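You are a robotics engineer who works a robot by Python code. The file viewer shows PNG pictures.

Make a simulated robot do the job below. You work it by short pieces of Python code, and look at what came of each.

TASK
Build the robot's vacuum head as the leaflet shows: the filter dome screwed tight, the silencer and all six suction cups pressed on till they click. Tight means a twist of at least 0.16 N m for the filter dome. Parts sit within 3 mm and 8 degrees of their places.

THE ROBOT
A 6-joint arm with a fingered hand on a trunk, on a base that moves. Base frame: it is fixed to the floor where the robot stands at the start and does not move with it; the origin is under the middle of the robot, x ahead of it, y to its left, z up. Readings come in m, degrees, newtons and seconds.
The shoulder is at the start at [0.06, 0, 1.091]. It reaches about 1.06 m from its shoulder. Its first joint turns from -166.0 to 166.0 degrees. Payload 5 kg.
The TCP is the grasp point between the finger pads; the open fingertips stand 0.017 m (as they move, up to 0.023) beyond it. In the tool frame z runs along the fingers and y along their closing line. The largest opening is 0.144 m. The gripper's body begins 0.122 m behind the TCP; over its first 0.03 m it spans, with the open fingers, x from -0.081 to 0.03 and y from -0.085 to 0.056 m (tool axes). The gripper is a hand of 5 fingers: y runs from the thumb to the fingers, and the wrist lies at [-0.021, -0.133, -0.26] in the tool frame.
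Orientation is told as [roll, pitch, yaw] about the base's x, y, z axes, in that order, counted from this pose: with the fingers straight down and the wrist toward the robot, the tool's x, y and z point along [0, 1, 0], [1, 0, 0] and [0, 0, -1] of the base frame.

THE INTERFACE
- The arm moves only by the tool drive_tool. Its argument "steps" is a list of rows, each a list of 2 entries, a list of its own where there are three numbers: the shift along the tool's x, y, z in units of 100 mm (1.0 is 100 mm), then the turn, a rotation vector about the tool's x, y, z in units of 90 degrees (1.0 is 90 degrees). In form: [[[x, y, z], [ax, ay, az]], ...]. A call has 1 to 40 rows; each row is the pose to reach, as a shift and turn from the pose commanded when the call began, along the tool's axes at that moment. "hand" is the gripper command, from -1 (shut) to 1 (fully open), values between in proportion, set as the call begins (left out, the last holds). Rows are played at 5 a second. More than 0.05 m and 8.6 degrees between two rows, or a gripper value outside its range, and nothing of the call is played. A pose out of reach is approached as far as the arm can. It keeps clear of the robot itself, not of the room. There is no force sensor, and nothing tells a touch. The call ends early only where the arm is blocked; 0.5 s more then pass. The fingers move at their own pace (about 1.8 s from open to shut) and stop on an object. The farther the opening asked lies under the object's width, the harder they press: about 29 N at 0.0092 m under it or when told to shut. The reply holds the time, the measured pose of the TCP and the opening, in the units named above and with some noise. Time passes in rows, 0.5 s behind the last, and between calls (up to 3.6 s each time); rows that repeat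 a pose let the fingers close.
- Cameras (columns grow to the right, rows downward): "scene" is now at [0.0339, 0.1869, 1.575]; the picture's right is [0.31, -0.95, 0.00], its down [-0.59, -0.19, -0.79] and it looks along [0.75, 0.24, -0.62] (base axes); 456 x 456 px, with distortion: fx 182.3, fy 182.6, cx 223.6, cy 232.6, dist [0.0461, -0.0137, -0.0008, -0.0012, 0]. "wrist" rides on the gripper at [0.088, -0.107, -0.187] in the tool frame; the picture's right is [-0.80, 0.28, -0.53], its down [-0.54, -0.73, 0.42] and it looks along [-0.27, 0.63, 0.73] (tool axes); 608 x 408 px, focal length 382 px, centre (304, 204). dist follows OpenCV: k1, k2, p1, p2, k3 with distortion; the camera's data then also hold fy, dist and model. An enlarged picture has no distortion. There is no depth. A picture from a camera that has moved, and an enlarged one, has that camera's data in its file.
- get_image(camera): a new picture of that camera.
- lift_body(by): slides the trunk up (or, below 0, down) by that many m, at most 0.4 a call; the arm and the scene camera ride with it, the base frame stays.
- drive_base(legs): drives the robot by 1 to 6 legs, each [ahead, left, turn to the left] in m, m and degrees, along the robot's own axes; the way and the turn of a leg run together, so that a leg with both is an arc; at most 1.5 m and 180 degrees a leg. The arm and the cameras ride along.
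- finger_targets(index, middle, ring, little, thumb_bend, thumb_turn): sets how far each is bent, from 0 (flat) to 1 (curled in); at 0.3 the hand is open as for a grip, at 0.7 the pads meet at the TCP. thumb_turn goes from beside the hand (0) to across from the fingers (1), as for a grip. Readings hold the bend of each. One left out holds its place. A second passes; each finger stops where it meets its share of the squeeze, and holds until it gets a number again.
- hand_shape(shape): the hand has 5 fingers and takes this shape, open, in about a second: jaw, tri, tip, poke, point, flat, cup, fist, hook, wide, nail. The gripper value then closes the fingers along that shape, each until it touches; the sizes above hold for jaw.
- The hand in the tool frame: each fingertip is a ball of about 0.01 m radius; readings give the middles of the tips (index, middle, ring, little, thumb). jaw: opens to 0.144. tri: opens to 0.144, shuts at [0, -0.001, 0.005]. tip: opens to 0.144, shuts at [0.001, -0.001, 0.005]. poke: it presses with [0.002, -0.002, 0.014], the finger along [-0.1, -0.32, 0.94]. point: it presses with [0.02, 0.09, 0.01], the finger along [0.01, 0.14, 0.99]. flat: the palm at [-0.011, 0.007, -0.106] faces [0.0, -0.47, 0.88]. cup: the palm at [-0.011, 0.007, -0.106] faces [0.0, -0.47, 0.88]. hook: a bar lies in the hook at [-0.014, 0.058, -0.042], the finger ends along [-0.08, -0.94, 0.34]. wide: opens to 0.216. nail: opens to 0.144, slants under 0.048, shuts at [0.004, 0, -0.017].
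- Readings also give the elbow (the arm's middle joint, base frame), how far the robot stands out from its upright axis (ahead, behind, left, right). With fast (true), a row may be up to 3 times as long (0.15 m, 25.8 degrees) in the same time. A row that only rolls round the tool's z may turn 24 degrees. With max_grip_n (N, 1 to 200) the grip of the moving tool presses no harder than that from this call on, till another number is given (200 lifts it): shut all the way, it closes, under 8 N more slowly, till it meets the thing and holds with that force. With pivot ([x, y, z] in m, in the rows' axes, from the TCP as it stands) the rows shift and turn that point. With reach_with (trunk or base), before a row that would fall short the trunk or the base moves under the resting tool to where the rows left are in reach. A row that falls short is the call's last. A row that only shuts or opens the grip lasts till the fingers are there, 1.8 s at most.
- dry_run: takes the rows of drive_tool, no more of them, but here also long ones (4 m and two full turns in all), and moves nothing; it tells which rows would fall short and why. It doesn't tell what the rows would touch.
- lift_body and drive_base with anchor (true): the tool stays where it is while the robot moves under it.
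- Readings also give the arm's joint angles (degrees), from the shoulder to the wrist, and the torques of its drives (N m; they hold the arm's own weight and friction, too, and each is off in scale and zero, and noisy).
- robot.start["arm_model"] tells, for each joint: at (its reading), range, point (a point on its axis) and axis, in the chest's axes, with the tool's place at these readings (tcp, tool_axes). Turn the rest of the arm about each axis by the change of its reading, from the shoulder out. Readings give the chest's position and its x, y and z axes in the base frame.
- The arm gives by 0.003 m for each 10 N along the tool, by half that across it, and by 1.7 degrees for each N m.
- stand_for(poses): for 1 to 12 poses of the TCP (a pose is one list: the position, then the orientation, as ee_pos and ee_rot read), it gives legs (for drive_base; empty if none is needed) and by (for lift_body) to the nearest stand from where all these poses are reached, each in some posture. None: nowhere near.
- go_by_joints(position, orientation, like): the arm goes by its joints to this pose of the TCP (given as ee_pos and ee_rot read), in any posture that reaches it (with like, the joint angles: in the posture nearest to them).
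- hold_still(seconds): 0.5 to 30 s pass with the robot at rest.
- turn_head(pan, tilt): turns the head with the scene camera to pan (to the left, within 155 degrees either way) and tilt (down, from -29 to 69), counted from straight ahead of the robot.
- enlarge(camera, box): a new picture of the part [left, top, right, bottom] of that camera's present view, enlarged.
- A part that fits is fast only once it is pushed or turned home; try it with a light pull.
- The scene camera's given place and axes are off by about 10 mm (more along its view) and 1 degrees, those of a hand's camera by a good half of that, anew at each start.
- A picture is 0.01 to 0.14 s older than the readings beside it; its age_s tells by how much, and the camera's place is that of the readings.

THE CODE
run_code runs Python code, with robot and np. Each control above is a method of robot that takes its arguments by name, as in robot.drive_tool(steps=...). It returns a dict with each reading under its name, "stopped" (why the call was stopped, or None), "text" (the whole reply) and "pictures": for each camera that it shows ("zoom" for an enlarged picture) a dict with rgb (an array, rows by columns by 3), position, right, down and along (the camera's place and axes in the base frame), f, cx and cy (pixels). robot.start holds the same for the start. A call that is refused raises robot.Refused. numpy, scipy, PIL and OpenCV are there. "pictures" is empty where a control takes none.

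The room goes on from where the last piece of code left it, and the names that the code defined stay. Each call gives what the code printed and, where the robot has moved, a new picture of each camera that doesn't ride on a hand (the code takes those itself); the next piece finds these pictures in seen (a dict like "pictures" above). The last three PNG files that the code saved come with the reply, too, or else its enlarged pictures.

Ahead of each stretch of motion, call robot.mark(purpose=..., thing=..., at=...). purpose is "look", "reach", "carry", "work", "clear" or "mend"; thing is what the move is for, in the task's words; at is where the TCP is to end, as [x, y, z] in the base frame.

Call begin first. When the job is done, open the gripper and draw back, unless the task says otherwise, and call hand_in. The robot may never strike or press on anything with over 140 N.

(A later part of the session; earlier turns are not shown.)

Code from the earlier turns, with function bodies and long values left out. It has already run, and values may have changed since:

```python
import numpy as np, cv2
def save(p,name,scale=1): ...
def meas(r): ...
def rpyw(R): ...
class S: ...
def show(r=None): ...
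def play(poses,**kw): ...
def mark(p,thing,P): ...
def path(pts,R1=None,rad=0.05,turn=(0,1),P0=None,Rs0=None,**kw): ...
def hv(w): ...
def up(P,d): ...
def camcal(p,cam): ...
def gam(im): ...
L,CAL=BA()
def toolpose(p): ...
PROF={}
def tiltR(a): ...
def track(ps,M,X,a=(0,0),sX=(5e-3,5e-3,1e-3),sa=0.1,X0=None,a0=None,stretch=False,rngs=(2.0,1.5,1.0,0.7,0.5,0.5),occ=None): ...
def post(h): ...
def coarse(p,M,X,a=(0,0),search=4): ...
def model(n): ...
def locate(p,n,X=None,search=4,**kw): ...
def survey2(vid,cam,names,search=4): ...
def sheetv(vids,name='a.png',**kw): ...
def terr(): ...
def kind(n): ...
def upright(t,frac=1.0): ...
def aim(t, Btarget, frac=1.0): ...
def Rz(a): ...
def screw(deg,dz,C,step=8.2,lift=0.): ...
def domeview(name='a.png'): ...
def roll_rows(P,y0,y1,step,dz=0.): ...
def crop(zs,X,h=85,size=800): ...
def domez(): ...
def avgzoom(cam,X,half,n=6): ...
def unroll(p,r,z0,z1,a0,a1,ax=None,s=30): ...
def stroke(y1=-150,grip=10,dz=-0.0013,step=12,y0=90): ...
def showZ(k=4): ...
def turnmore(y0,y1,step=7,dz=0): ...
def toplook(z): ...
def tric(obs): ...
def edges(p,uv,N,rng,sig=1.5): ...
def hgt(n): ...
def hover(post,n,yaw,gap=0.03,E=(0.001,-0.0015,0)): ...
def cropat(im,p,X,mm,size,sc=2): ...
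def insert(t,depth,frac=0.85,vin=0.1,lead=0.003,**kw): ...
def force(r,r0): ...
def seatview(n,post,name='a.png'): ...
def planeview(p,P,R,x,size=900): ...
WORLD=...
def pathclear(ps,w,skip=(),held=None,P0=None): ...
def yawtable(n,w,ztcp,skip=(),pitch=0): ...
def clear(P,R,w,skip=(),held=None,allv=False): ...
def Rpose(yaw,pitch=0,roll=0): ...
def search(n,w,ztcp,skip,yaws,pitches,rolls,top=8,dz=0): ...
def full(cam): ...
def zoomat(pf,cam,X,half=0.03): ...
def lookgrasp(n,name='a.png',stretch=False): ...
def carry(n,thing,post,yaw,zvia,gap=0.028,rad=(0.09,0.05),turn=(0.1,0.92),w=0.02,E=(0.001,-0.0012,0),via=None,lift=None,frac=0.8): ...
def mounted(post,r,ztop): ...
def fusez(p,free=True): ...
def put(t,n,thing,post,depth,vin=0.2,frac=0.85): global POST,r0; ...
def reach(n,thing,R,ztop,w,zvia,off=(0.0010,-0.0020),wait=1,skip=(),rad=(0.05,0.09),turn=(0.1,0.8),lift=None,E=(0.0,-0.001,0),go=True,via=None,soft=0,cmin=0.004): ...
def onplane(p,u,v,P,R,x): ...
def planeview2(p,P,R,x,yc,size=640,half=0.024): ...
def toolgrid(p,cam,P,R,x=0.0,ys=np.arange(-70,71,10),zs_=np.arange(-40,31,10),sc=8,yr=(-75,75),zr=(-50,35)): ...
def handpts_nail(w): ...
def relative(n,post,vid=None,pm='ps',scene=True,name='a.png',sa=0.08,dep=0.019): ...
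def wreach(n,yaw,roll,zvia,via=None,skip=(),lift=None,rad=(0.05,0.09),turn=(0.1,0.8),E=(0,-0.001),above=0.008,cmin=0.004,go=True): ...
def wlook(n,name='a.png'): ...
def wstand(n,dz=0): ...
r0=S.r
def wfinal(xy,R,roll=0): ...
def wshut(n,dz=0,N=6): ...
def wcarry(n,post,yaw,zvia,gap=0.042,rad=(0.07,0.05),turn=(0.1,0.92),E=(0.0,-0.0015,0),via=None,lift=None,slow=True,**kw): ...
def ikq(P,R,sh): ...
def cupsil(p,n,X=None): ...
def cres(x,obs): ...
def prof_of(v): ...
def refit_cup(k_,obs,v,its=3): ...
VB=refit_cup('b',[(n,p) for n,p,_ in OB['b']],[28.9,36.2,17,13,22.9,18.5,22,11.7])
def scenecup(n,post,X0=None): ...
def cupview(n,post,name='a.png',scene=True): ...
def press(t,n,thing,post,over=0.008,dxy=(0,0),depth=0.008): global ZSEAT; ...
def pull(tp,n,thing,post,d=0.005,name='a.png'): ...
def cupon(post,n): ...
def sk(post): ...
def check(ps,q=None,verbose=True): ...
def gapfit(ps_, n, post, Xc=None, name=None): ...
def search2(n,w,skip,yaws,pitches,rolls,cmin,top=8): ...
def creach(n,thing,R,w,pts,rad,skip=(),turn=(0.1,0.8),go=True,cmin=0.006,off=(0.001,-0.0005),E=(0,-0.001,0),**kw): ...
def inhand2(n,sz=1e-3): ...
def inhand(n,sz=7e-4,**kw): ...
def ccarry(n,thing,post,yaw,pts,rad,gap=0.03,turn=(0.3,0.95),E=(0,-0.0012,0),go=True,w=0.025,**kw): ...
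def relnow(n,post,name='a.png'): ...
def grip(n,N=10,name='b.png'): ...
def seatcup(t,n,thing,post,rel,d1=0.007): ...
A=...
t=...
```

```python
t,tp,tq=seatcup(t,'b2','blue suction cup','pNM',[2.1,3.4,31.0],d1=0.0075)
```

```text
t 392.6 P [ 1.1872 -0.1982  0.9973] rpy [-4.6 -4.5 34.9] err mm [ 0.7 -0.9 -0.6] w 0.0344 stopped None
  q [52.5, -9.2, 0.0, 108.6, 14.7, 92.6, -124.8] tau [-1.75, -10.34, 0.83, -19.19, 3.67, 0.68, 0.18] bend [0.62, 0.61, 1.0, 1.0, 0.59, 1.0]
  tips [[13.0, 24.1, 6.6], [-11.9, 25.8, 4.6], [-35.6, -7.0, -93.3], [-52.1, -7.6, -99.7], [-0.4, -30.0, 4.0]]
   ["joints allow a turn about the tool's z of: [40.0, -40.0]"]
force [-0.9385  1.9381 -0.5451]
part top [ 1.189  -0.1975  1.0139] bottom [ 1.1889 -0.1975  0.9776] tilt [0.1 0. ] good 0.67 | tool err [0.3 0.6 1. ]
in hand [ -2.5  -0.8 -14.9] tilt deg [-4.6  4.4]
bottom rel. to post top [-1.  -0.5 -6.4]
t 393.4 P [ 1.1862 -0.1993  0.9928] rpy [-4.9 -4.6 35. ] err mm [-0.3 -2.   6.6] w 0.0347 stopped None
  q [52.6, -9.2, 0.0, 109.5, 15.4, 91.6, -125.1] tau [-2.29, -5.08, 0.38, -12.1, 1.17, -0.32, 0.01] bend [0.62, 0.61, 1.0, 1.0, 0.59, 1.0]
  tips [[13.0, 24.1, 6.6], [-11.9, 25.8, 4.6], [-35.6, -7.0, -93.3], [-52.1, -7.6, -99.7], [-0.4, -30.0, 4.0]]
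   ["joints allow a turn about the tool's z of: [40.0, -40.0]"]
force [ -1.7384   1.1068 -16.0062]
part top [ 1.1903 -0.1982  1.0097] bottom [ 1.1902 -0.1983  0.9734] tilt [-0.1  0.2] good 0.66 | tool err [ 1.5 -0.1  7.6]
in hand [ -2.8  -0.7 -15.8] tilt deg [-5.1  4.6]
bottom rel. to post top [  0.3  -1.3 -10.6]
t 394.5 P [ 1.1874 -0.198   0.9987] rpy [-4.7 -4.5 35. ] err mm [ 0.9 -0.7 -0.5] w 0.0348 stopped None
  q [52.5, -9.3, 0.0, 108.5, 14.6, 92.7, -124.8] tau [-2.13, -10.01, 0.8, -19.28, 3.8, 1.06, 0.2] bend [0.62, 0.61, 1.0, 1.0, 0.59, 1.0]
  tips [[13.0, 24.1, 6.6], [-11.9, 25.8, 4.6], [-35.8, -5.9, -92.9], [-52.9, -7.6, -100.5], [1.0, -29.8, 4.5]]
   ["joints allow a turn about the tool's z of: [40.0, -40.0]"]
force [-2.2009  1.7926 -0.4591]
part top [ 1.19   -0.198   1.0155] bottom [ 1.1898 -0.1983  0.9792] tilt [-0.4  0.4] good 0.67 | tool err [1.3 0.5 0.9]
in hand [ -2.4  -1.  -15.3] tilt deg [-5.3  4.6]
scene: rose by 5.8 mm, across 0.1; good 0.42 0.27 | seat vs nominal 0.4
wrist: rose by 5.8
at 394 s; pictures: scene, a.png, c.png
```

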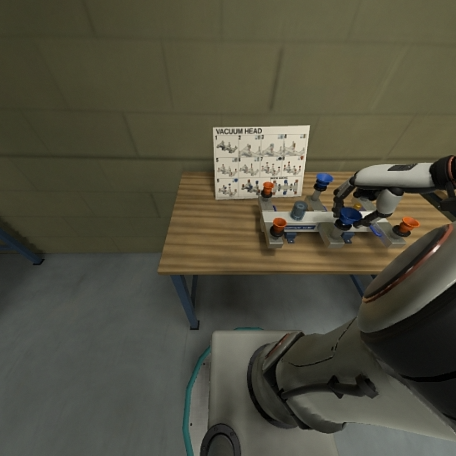

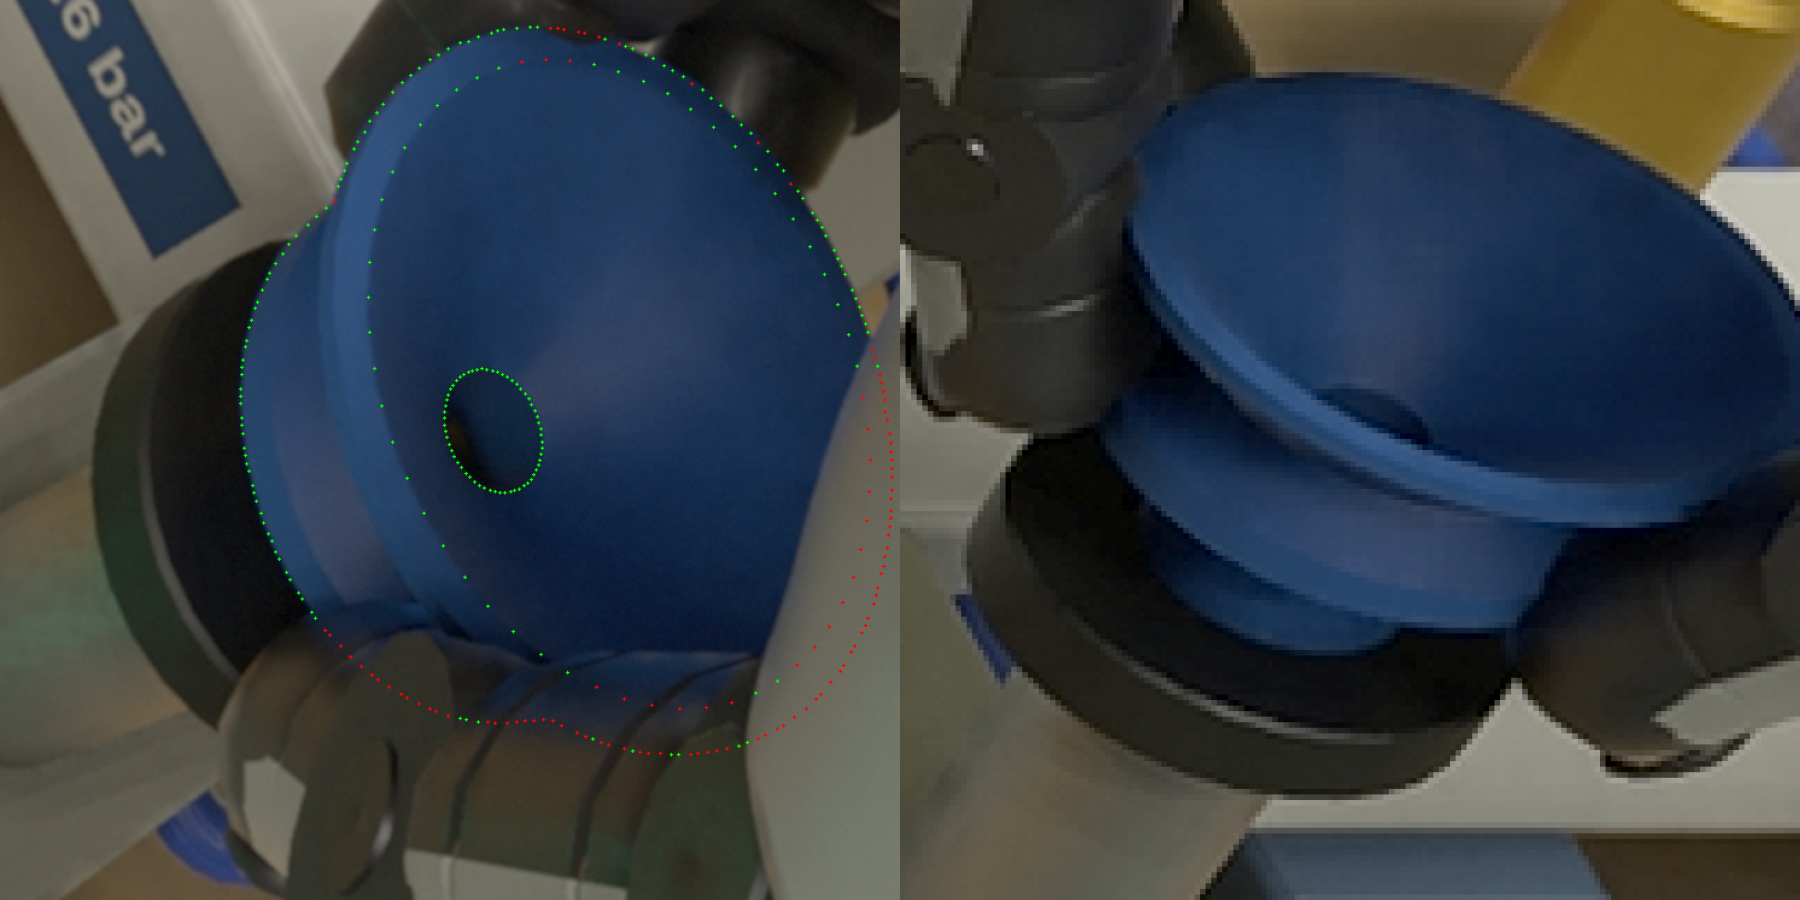

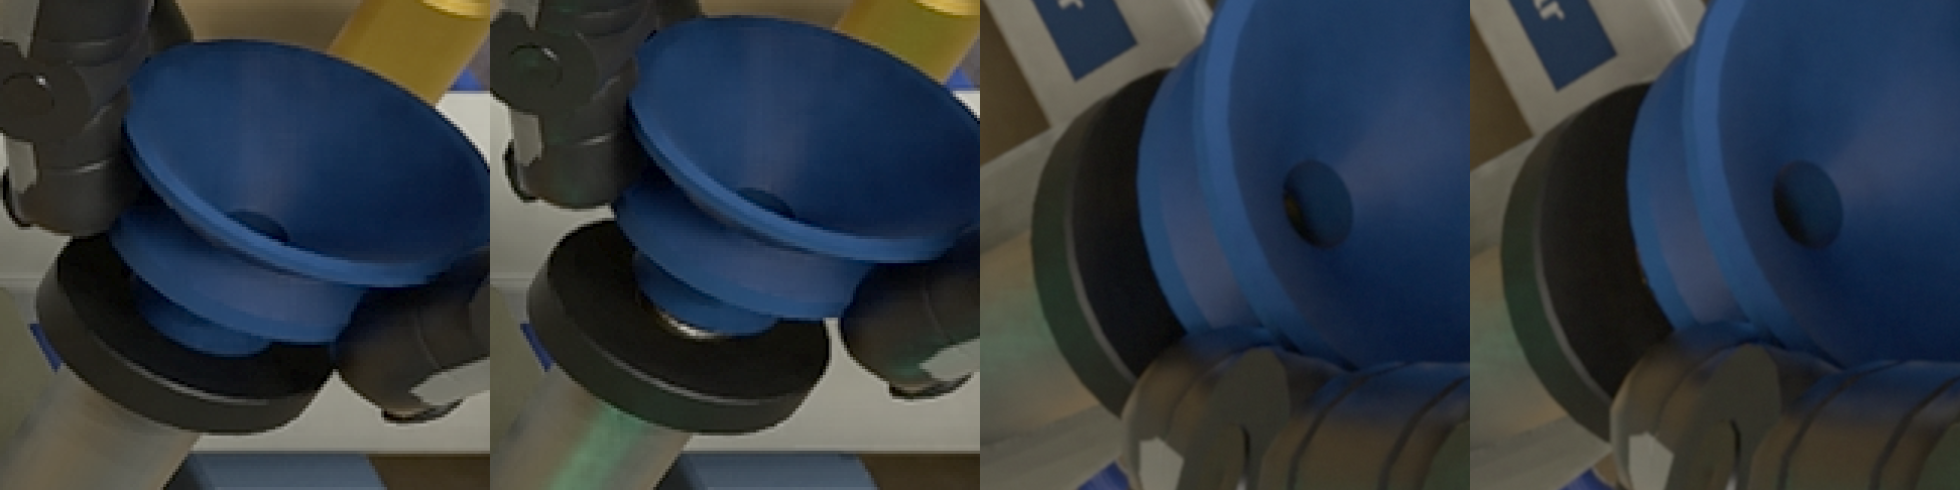

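```python
Pc=S.P+[0.0003,-0.0003,0.011];G=np.r_[Pc[:2],ZSEAT+0.004]
mark('mend','blue suction cup',G)
ps=path([Pc],vmax=0.12,v0=0.12,v1=0.06)+path([G],P0=Pc,Rs0=S.R,vmax=0.1,v0=0.06,v1=0.06)
play(ps);show();F=force(S.r,r0);print('force',F)
t=seatview('b2','pNM')
```

```text
t 395.9 P [ 1.1879 -0.1974  0.9982] rpy [-4.6 -4.4 34.9] err mm [ 1.1  0.2 -0. ] w 0.0348 stopped None
  q [52.5, -9.2, 0.0, 108.6, 14.7, 92.6, -124.8] tau [-1.46, -10.33, 0.44, -18.58, 3.41, 0.79, 0.14] bend [0.62, 0.61, 1.0, 1.0, 0.59, 1.0]
  tips [[13.0, 24.1, 6.6], [-11.9, 25.8, 4.6], [-35.8, -5.9, -92.9], [-52.9, -7.6, -100.5], [1.0, -29.8, 4.5]]
   ["joints allow a turn about the tool's z of: [40.0, -40.0]"]
force [-1.2529  0.6301 -0.9028]
part top [ 1.1897 -0.1977  1.0148] bottom [ 1.1894 -0.1979  0.9785] tilt [-0.4  0.4] good 0.68 | tool err [0.6 0.9 1.3]
in hand [ -2.6  -0.9 -15.2] tilt deg [-5.2  4.6]
bottom rel. to post top [-0.5 -1.  -5.5]
at 396 s; pictures: scene, a.png
```

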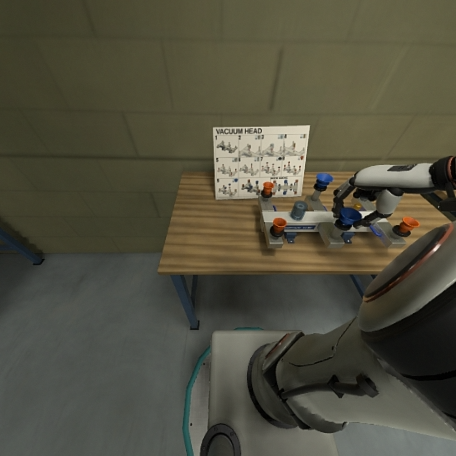

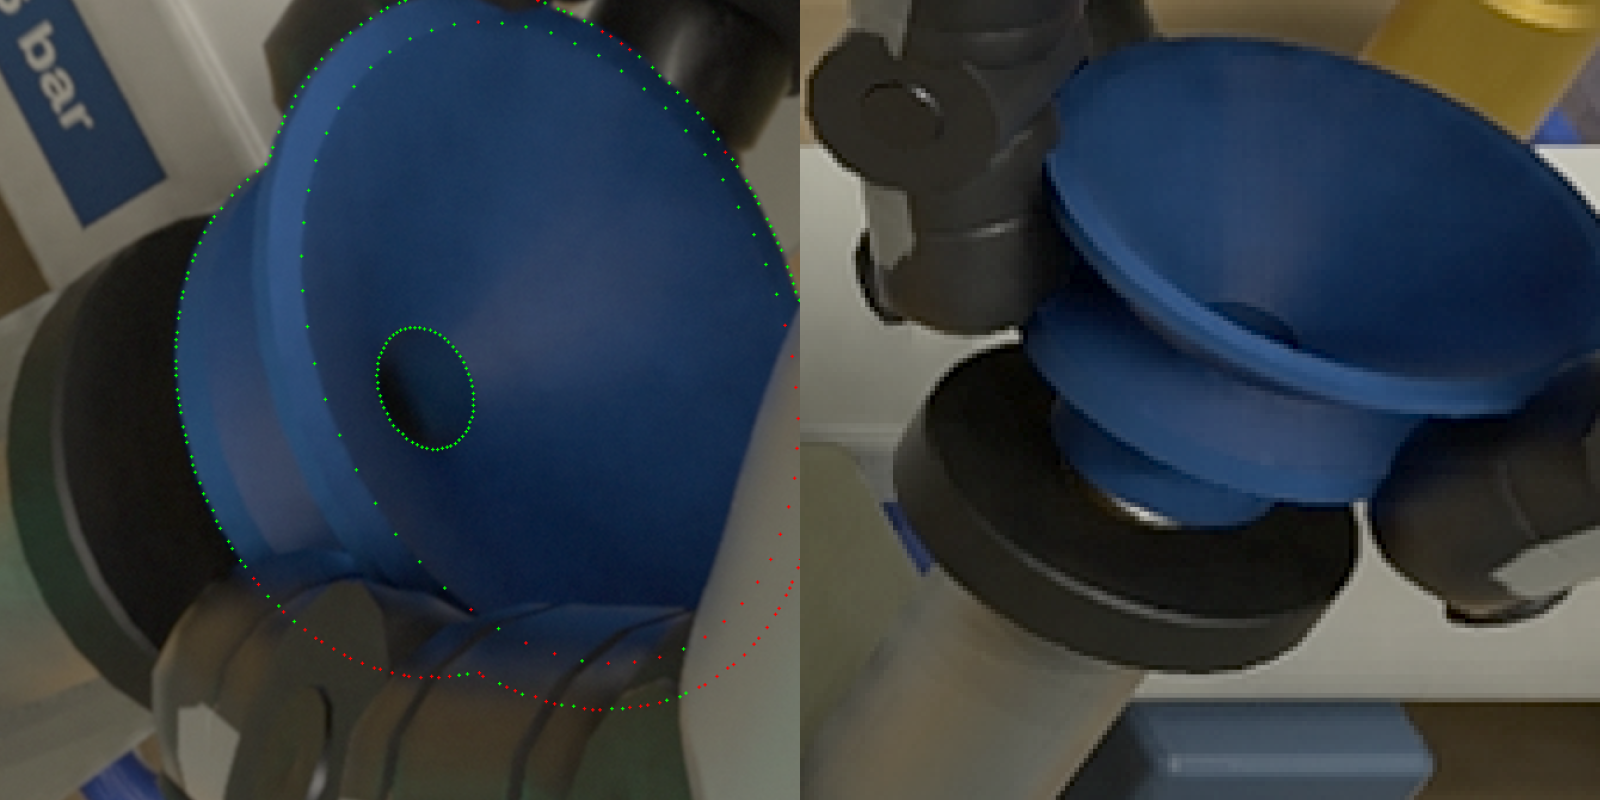

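```python
tp=press(t,'b2','blue suction cup','pNM',over=0.011,depth=0.008)
tq=pull(tp,'b2','blue suction cup','pNM',d=0.0026,name='c.png')
```

```text
t 397.1 P [ 1.1875 -0.1985  0.992 ] rpy [-4.9 -4.6 34.9] err mm [ 0.8 -0.9  8.8] w 0.0356 stopped None
  q [52.5, -9.3, 0.0, 109.6, 15.5, 91.4, -125.2] tau [-1.36, -4.65, 0.64, -10.35, -0.2, -0.42, 0.02] bend [0.62, 0.62, 1.0, 1.0, 0.59, 1.0]
  tips [[12.5, 24.5, 5.0], [-12.4, 25.4, 4.1], [-35.8, -5.9, -92.9], [-52.9, -7.6, -100.5], [0.5, -29.9, 4.5]]
   ["joints allow a turn about the tool's z of: [40.0, -40.0]"]
force [ -1.479   -3.398  -18.2815]
part top [ 1.19   -0.1983  1.0102] bottom [ 1.1899 -0.1984  0.9739] tilt [-0.1  0.2] good 0.65 | tool err [ 0.8  0.3 10.7]
in hand [ -2.8  -1.  -16.2] tilt deg [-5.3  4.6]
bottom rel. to post top [  0.   -1.5 -10.1]
t 398.0 P [ 1.1871 -0.1978  0.9928] rpy [-4.6 -4.3 34.8] err mm [ 0.4 -0.2 -4. ] w 0.0339 stopped None
  q [52.5, -9.1, 0.0, 109.0, 14.8, 92.2, -124.9] tau [-0.4, -11.21, 0.5, -21.82, 4.43, 0.95, 0.11] bend [0.62, 0.62, 1.0, 1.0, 0.59, 1.0]
  tips [[12.8, 23.6, 5.5], [-12.1, 26.2, 4.5], [-35.8, -5.9, -92.9], [-52.9, -7.6, -100.5], [1.0, -29.3, 3.7]]
   ["joints allow a turn about the tool's z of: [40.0, -40.0]"]
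force [0.1508 1.5266 4.869 ]
part top [ 1.1892 -0.1986  1.0099] bottom [ 1.1889 -0.1987  0.9736] tilt [-0.2  0.4] good 0.67 | tool err [ 0.1  0.  -2. ]
in hand [ -2.5  -1.  -15. ] tilt deg [-5.   4.3]
scene: rose by 0.1 mm, across 0.0; good 0.42 0.47 | seat vs nominal 0.4
wrist: rose by -0.3
at 398 s; pictures: scene, a.png, c.png
```

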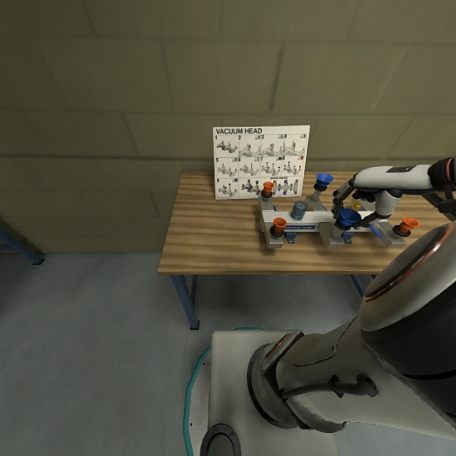

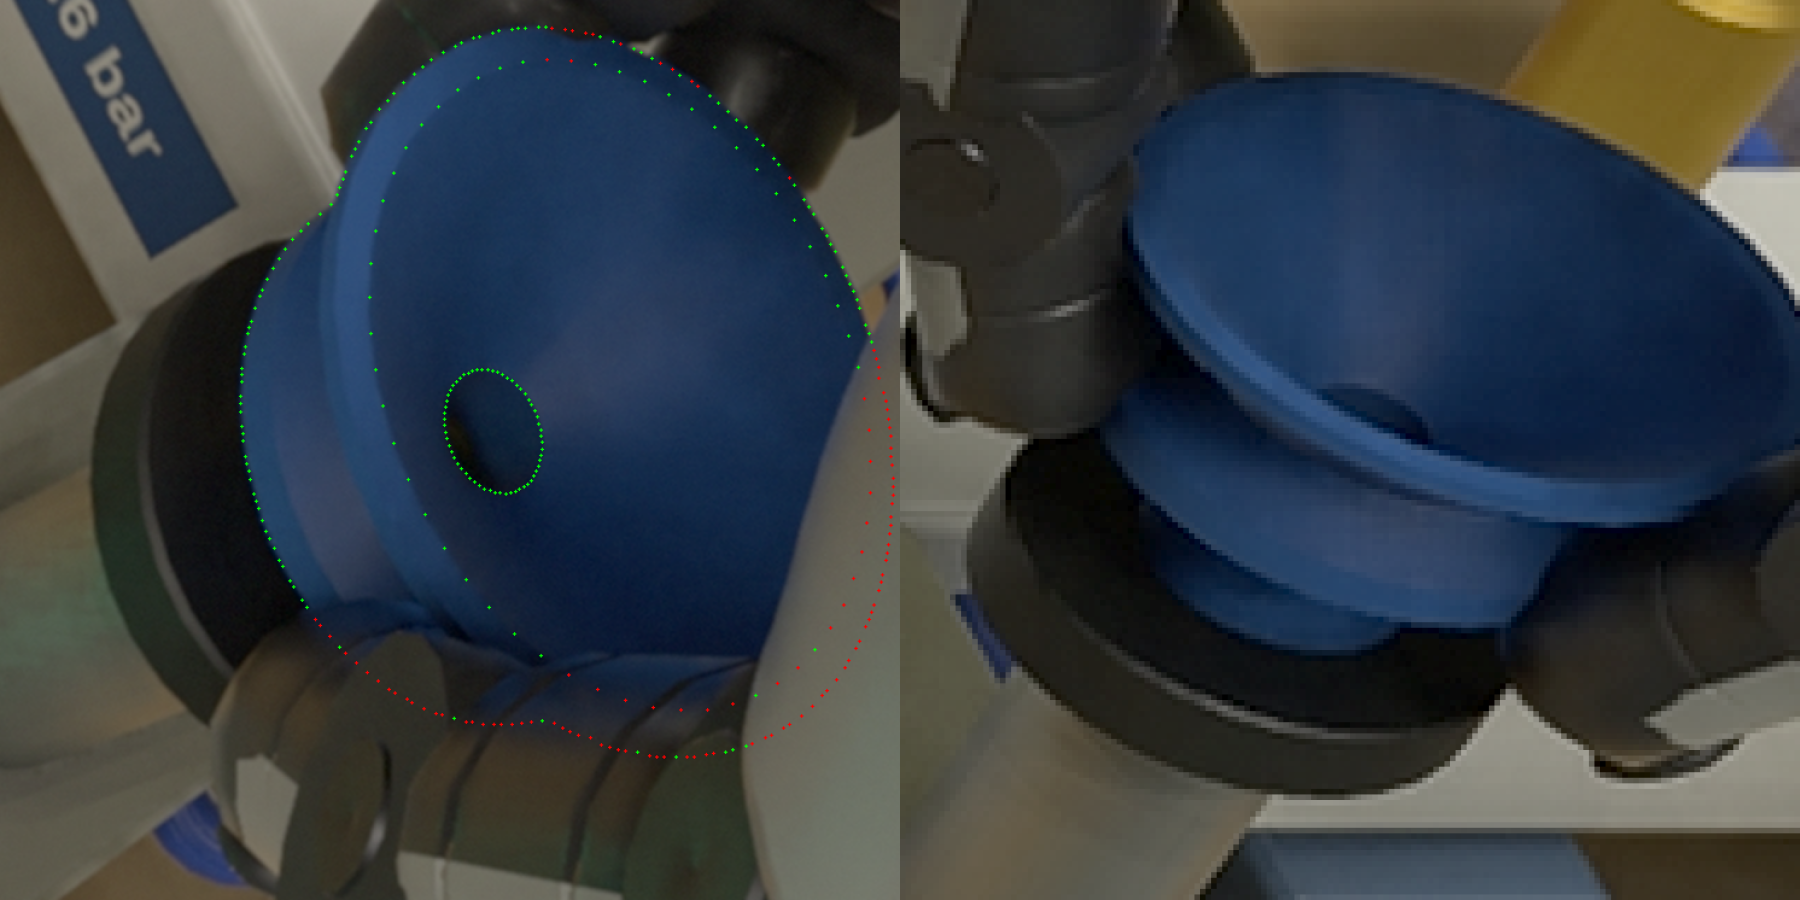

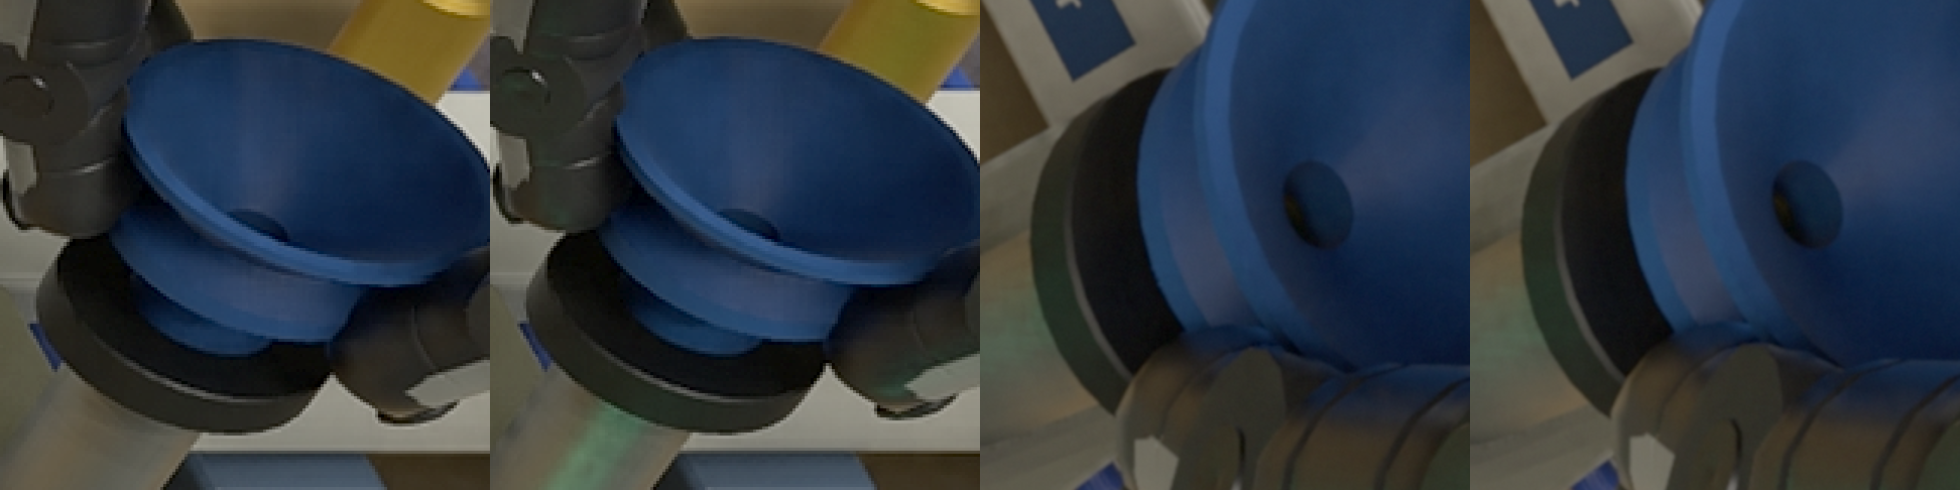

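```python
for i,(P_,R_,r_) in enumerate(S.log):
    if any(abs(r_['t']-x)<0.05 for x in (361.6,362.5,363.4,377.6,378.5,379.3,392.6,393.4,394.5,397.1,398.0)): print(i,r_['t'],np.round(P_,4),np.round(meas(r_)[0][2],4),np.round(rpyw(R_),1),r_['joint torques'][3])
ims=[]
for n,post in (('o2','pFL'),('o1','pNL'),('b1','pFM'),('o4','pFR'),('o3','pNR')):
    zs=avgzoom('scene',L[post]+[0,0,0.005],0.05,5);X0=L[post]+[0,0,hgt(n)-0.012];a=locate(zs,n,X0);d_=L[post]-camcal(zs,'scene')[1];g=d_[:2]/d_[2]
    print(post,'seat vs nominal %.2f'%(-1000*((a['X']-X0)[:2]@g)/(g@g)),'good %.2f'%a['good']);gapfit([zs],n,post)
    ims.append(cropat(gam(zs['rgb']),zs,L[post]+[0,0,0.003],42,395,1))
save(np.hstack(ims),'a.png')
```

```text
126 361.6 [ 0.9875 -0.198   0.9698] 0.9685 [-11.7  -2.1  62.2] -19.24
127 362.5 [ 0.9875 -0.198   0.9576] 0.9642 [-11.7  -2.1  62.2] -11.91
128 363.4 [ 0.9875 -0.198   0.9706] 0.9662 [-11.7  -2.1  62.2] -24.16
132 377.6 [1.1877 0.0028 0.9981] 0.9978 [-4.7 -3.8 28.2] -19.65
133 378.5 [1.1877 0.0028 0.9859] 0.9904 [-4.7 -3.8 28.2] -14.09
134 379.3 [1.1877 0.0028 0.9989] 0.9933 [-4.7 -3.8 28.2] -24.7
138 392.6 [ 1.1865 -0.1973  0.9979] 0.9973 [-4.6 -4.6 35.1] -19.19
139 393.4 [ 1.1865 -0.1973  0.9862] 0.9928 [-4.6 -4.6 35.1] -12.1
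140 394.5 [ 1.1865 -0.1973  0.9992] 0.9987 [-4.6 -4.6 35.1] -19.28
142 397.1 [ 1.1868 -0.1976  0.9832] 0.992 [-4.6 -4.6 35.1] -10.35
143 398.0 [ 1.1868 -0.1976  0.9968] 0.9928 [-4.6 -4.6 35.1] -21.82
pFL seat vs nominal 1.10 good 0.62
scene cup minus washer [ 0.3 -0.3] g [-0.41 -1.37] => gap if centred -0.1
pNL seat vs nominal 1.33 good 0.41
scene cup minus washer [0.4 0.5] g [-0.42 -0.91] => gap if centred 0.7
pFM seat vs nominal 1.92 good 0.25
scene cup minus washer [1.5 2.7] g [-0.94 -1.48] => gap if centred 1.8
pFR seat vs nominal 1.70 good 0.14
scene cup minus washer [1.3 2.1] g [-1.33 -1.37] => gap if centred 1.2
pNR seat vs nominal 1.02 good 0.49
scene cup minus washer [0.9 0.8] g [-1.33 -0.92] => gap if centred 0.8
at 398 s; pictures: a.png
```

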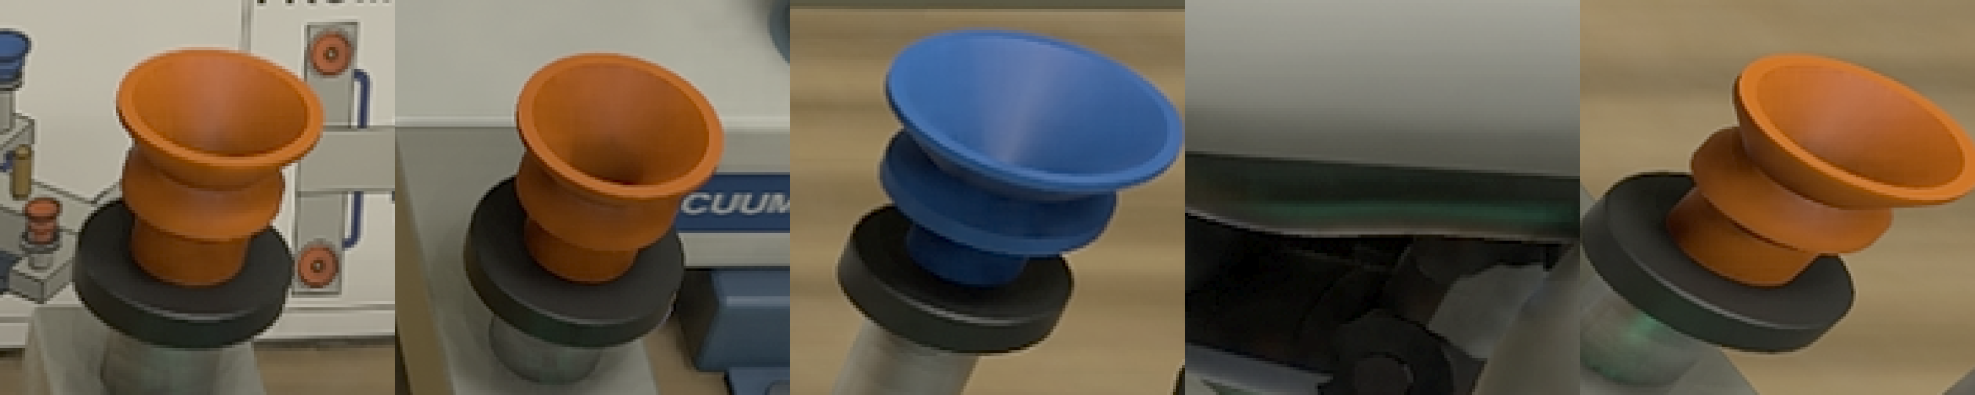

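```python
Mb={'prof':PROF['b']['prof'],'top':[(VB[0]-3.1,-0.1)]}
zs=avgzoom('scene',L['pFM']+[0,0,0.005],0.05,8);X0=L['pFM']+[0,0,hgt('b1')-0.012];d_=L['pFM']-camcal(zs,'scene')[1];g=d_[:2]/d_[2]
for dz in (0,0.001,0.002):
    a=track(zs,Mb,X0+[0,0,dz],sX=(3e-3,3e-3,1e-5),sa=1e-5,rngs=(1.2,0.8,0.6,0.5));print(dz,'%.2f'%(1000*dz-1000*((a['X']-X0)[:2]@g)/(g@g)),a['good'])
save(np.hstack([cropat(gam(zs['rgb']),zs,L['pFM']+[0,0,0.003],42,900,1),cropat(a['vis'][0],zs,L['pFM']+[0,0,0.003],42,900)]),'a.png')
```

```text
0 1.92 0.5457227138643068
0.001 1.87 0.35294117647058826
0.002 1.78 0.3782991202346041
at 398 s; pictures: a.png
```

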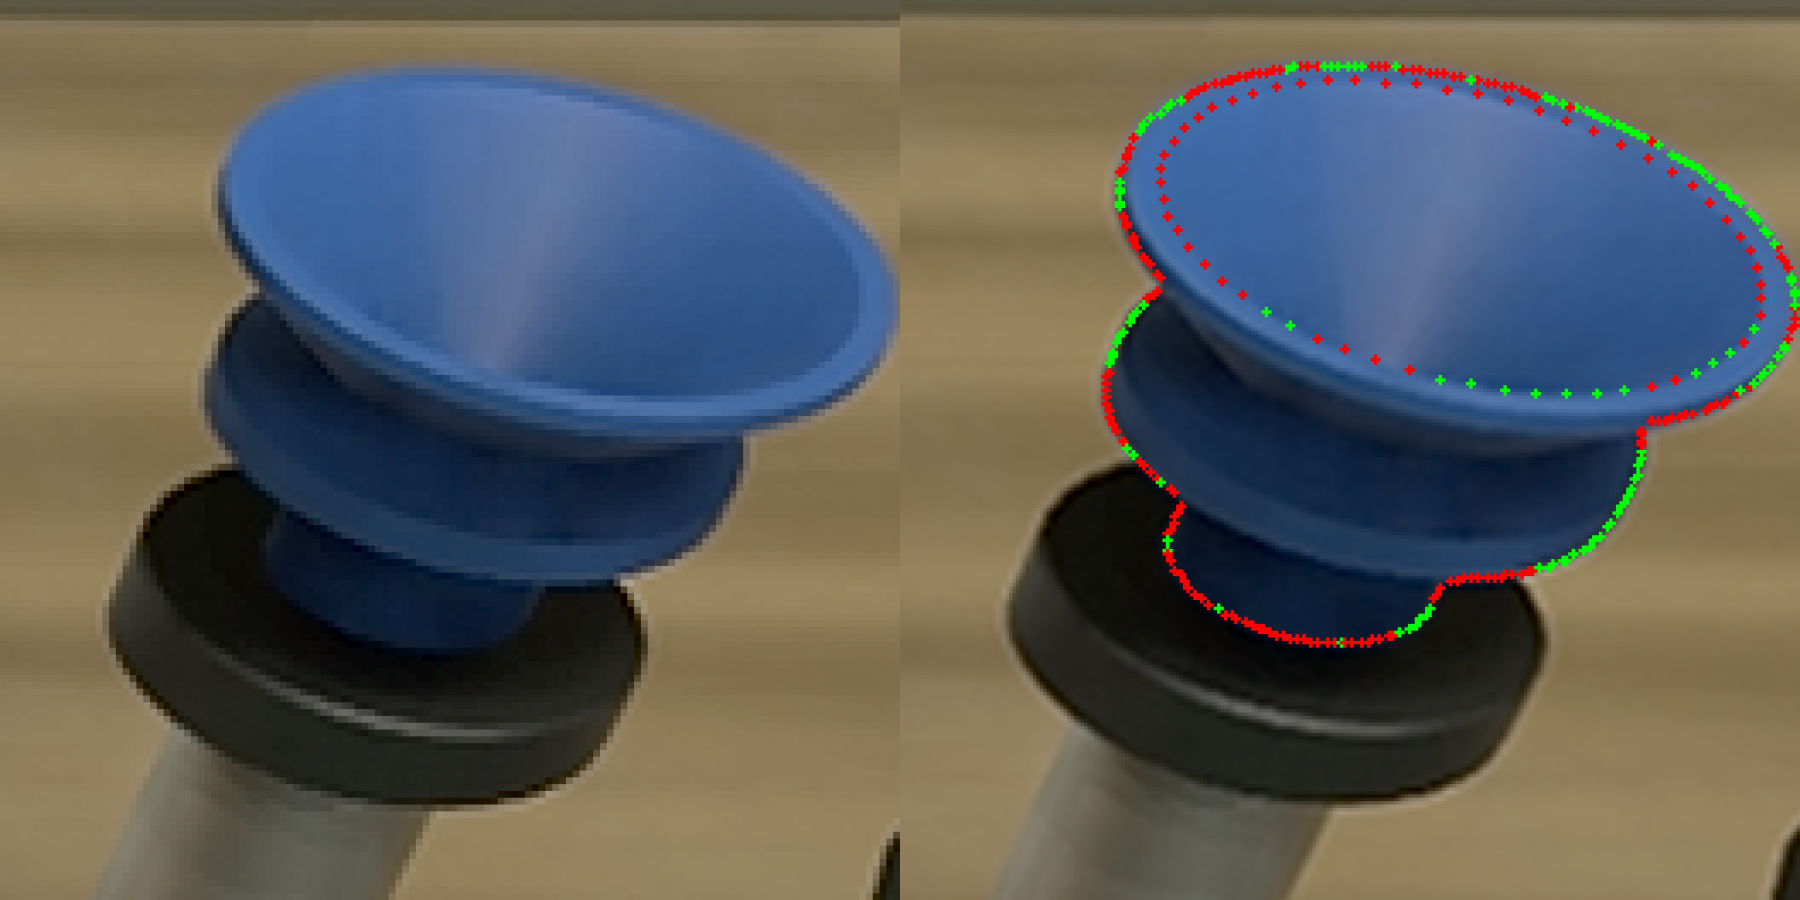

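```python
zs_b2=tq['zs'];cupon('pNM','b')
G0=np.r_[S.P[:2],0.9915]
mark('clear','blue suction cup',G0);play([(G0,S.R)]);show();print(force(S.r,r0))
Pb,Rb=S.log[134][0].copy(),S.log[134][1];G=np.r_[Pb[:2],0.9935]
ps=[(S.P,S.R)]+path([np.r_[S.P[:2],1.065],np.r_[G[:2],1.065],G],Rb,rad=[0.035,0.035],turn=(0.2,0.8),acc=0.25);assert check(ps)
c=pathclear(ps[2:],0.072,sk('pNM')+sk('pFM'),P0=ps[1])
own=min(clear(a+(b-a)*x,Rb,0.072,tuple(k for k in WORLD if k not in ('pNM_1008','pFM_1008')))[0] for (a,_),(b,_) in zip(ps[:-1],ps[1:]) for x in (0.25,0.5,0.75,1));print(own,[k for k in WORLD if 'M_' in k])
if c>0.006 and own>0.003:
    mark('mend','blue suction cup',G);play(ps,hand=hv(0.072));show();r0=S.r
    L['b1']=L['pFM']+[0,0,hgt('b1')-0.009]
    z=avgzoom('wrist',L['b1']-[0,0,0.018],0.041,2);f=locate(z,'b1',L['b1']);P,R=toolpose(z);S.hX=R.T@(f['X']-P);S.hA=R.T@[0,0,1];print('in tool',np.round(S.hX*1000,1),f['good']);save(f['big'],'a.png')
    zs=avgzoom('scene',L['pNM']+[0,0,0.005],0.05,5);X0=L['pNM']+[0,0,hgt('b2')-0.012];d_=L['pNM']-camcal(zs,'scene')[1];g=d_[:2]/d_[2]
    a=locate(zs,'b2',X0);print('pNM seat vs nominal %.2f'%(-1000*((a['X']-X0)[:2]@g)/(g@g)),a['good'])
    save(np.hstack([cropat(gam(q['rgb']),q,L['pNM']+[0,0,0.003],42,700,1) for q in (zs_b2,zs)]),'b.png')
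```

```text
t 398.5 P [ 1.1871 -0.1979  0.9924] rpy [-4.8 -4.5 34.9] err mm [ 0.3 -0.3  0.9] w 0.0339 stopped None
  q [52.6, -9.2, 0.0, 109.3, 15.2, 91.9, -125.2] tau [-0.7, -9.76, 0.62, -17.66, 2.6, 0.32, 0.1] bend [0.62, 0.62, 1.0, 1.0, 0.59, 1.0]
  tips [[12.8, 23.6, 5.5], [-12.1, 26.2, 4.5], [-35.8, -5.9, -92.9], [-52.9, -7.6, -100.5], [1.0, -29.3, 3.7]]
   ["joints allow a turn about the tool's z of: [40.0, -40.0]"]
[ 0.0791 -0.9235 -2.8871]
rows 12 ik err 0.0000 min sv 0.073 max step [4. 5. 0. 6. 2. 5. 7.] end [ 34.  12.   0.  85.  17.  74. -96.] min j2 -9 min j6 74 j4 78..110
least clearance 68 mm to armM
0.00859433736666875 ['pFM_962', 'pNM_962', 'pFM_971', 'pNM_971', 'pFM_1008', 'pNM_1008']
t 402.8 P [1.1874 0.0021 0.9924] rpy [-4.3 -3.7 28.1] err mm [-0.3 -0.8 -1.1] w 0.0716 stopped None
  q [34.4, 12.2, 0.0, 85.1, 17.0, 74.7, -96.4] tau [-0.34, -18.13, 0.61, -19.8, 2.78, -0.31, 0.06] bend [0.5, 0.5, 0.95, 0.96, 0.49, 1.0]
  tips [[12.1, 46.3, 6.1], [-12.2, 45.5, 5.7], [-34.9, -10.3, -78.3], [-51.1, -11.6, -86.9], [-0.6, -46.9, 3.7]]
   ["joints allow a turn about the tool's z of: [170.0, -60.0]"]
in tool [ -1.8   0.5 -15.8] 0.6790123456790124
pNM seat vs nominal 0.50 0.5128205128205128
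at 403 s; pictures: scene, a.png, b.png
```

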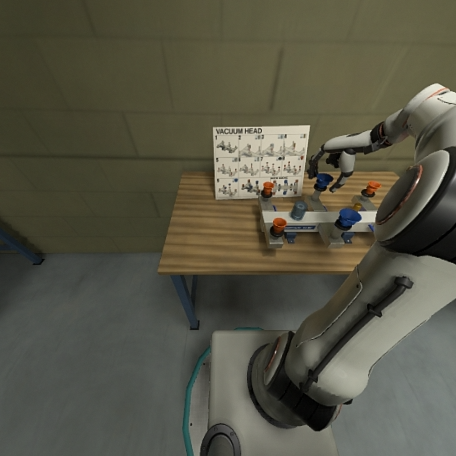

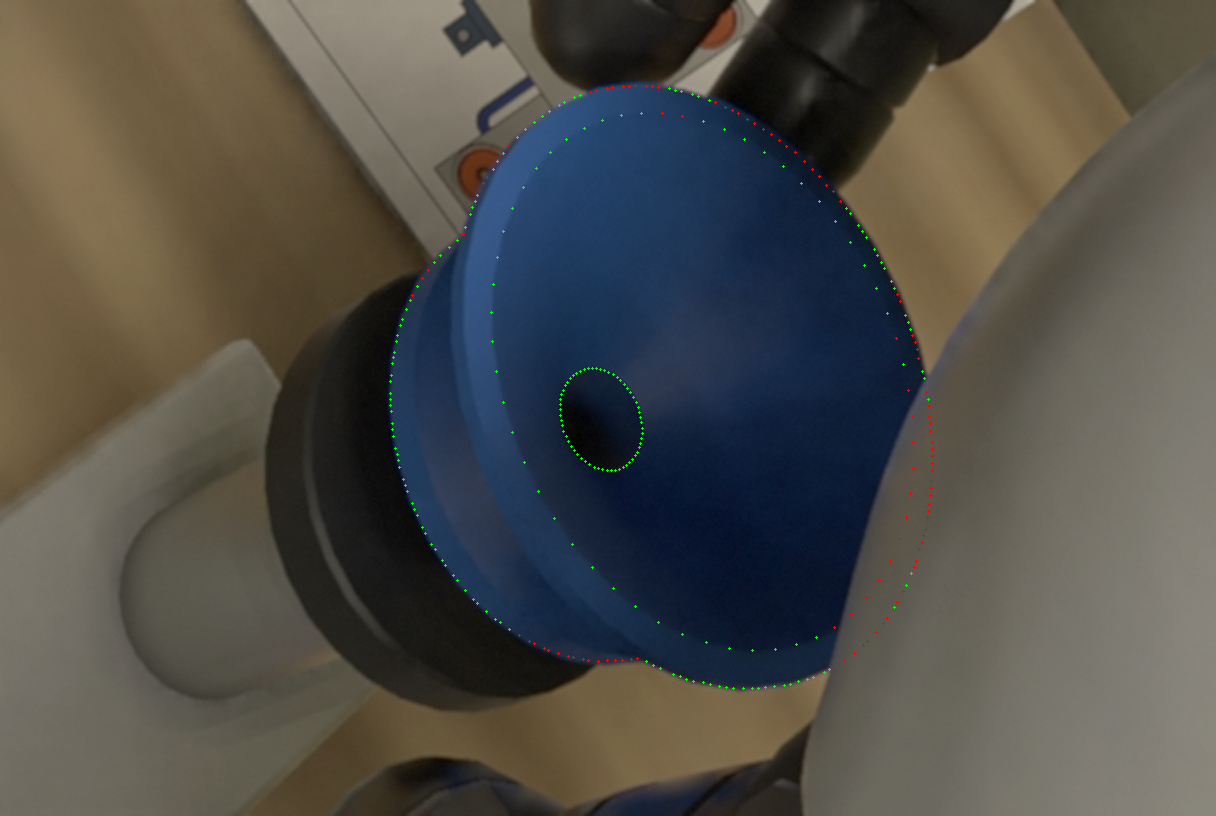

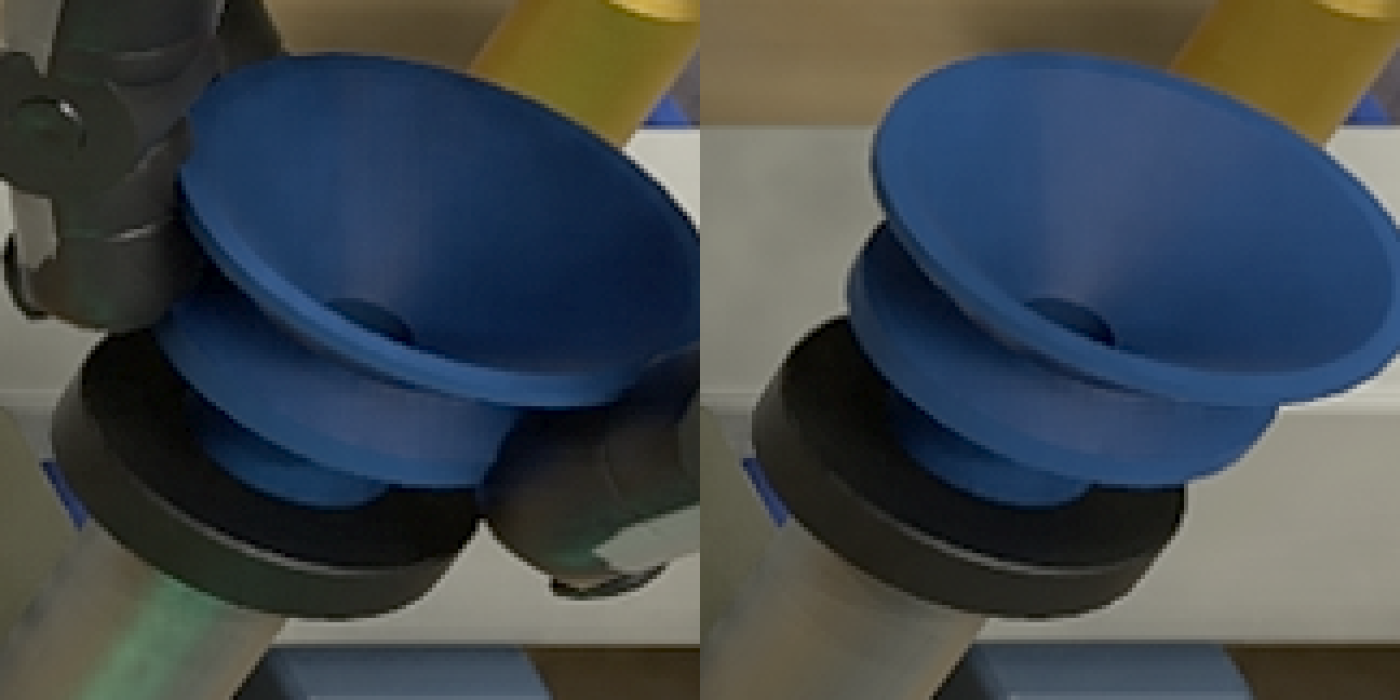

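```python
play([(S.P,S.R)],hand=-1,max_grip_n=20);show();F=force(S.r,r0);print('force',F)
t=inhand('b1',sz=1e-3);POST=t['B']+[0,0,0.0105];ZSEAT=S.P[2]-0.0011
if np.abs(F[:2]).max()<3.5 and 0.032<S.r['gripper_width']<0.04:
    Pc=up(S.P,0.015);G=up(S.P,0.003)
    mark('mend','blue suction cup',G)
    play(path([Pc],vmax=0.12,v0=0.08,v1=0.06)+path([G],P0=Pc,Rs0=S.R,vmax=0.09,v0=0.06,v1=0.06));show();F=force(S.r,r0);print('force',F)
    t=seatview('b1','pFM')
```

```text
t 404.9 P [1.1876 0.0025 0.9921] rpy [-4.4 -3.7 28.1] err mm [-0.2 -0.3 -1.4] w 0.0369 stopped None
  q [34.4, 12.2, 0.0, 85.1, 17.0, 74.6, -96.5] tau [0.17, -18.01, 0.63, -19.27, 2.41, -0.07, 0.07] bend [0.61, 0.61, 0.98, 1.0, 0.59, 1.0]
  tips [[11.7, 26.2, 4.9], [-13.2, 26.7, 6.8], [-34.8, -10.0, -86.1], [-51.0, -9.5, -94.7], [-0.5, -31.0, 3.1]]
   ["joints allow a turn about the tool's z of: [170.0, -60.0]"]
force [ 0.0128 -2.1679 -0.3024]
part top [1.1892 0.0016 1.0112] bottom [1.1889 0.0018 0.9749] tilt [0.3 0.4] good 0.74 | tool err [0.8 0.2 0.6]
in hand [ -1.3  -0.5 -17.1] tilt deg [-4.7  3.1]
t 407.3 P [1.1883 0.0023 0.9958] rpy [-4.3 -3.7 28.1] err mm [ 0.6 -0.6 -0.7] w 0.0363 stopped None
  q [34.5, 12.2, 0.0, 84.6, 16.8, 75.2, -96.4] tau [1.24, -17.82, 0.61, -20.26, 2.27, -0.17, 0.12] bend [0.61, 0.61, 1.0, 1.0, 0.58, 1.0]
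  tips [[12.2, 25.8, 5.5], [-11.7, 25.5, 6.0], [-33.9, -6.3, -92.5], [-52.7, -7.3, -101.0], [-0.5, -31.0, 3.1]]
   ["joints allow a turn about the tool's z of: [170.0, -60.0]"]
force [ 1.0626 -2.9293  0.5271]
part top [1.1897 0.002  1.0142] bottom [1.1894 0.002  0.9779] tilt [-0.1  0.5] good 0.72 | tool err [1.6 1.2 0.3]
in hand [ -0.8  -0.8 -17.5] tilt deg [-4.9  3.5]
bottom rel. to post top [ 0.5  0.2 -7.5]
at 407 s; pictures: scene, a.png
```

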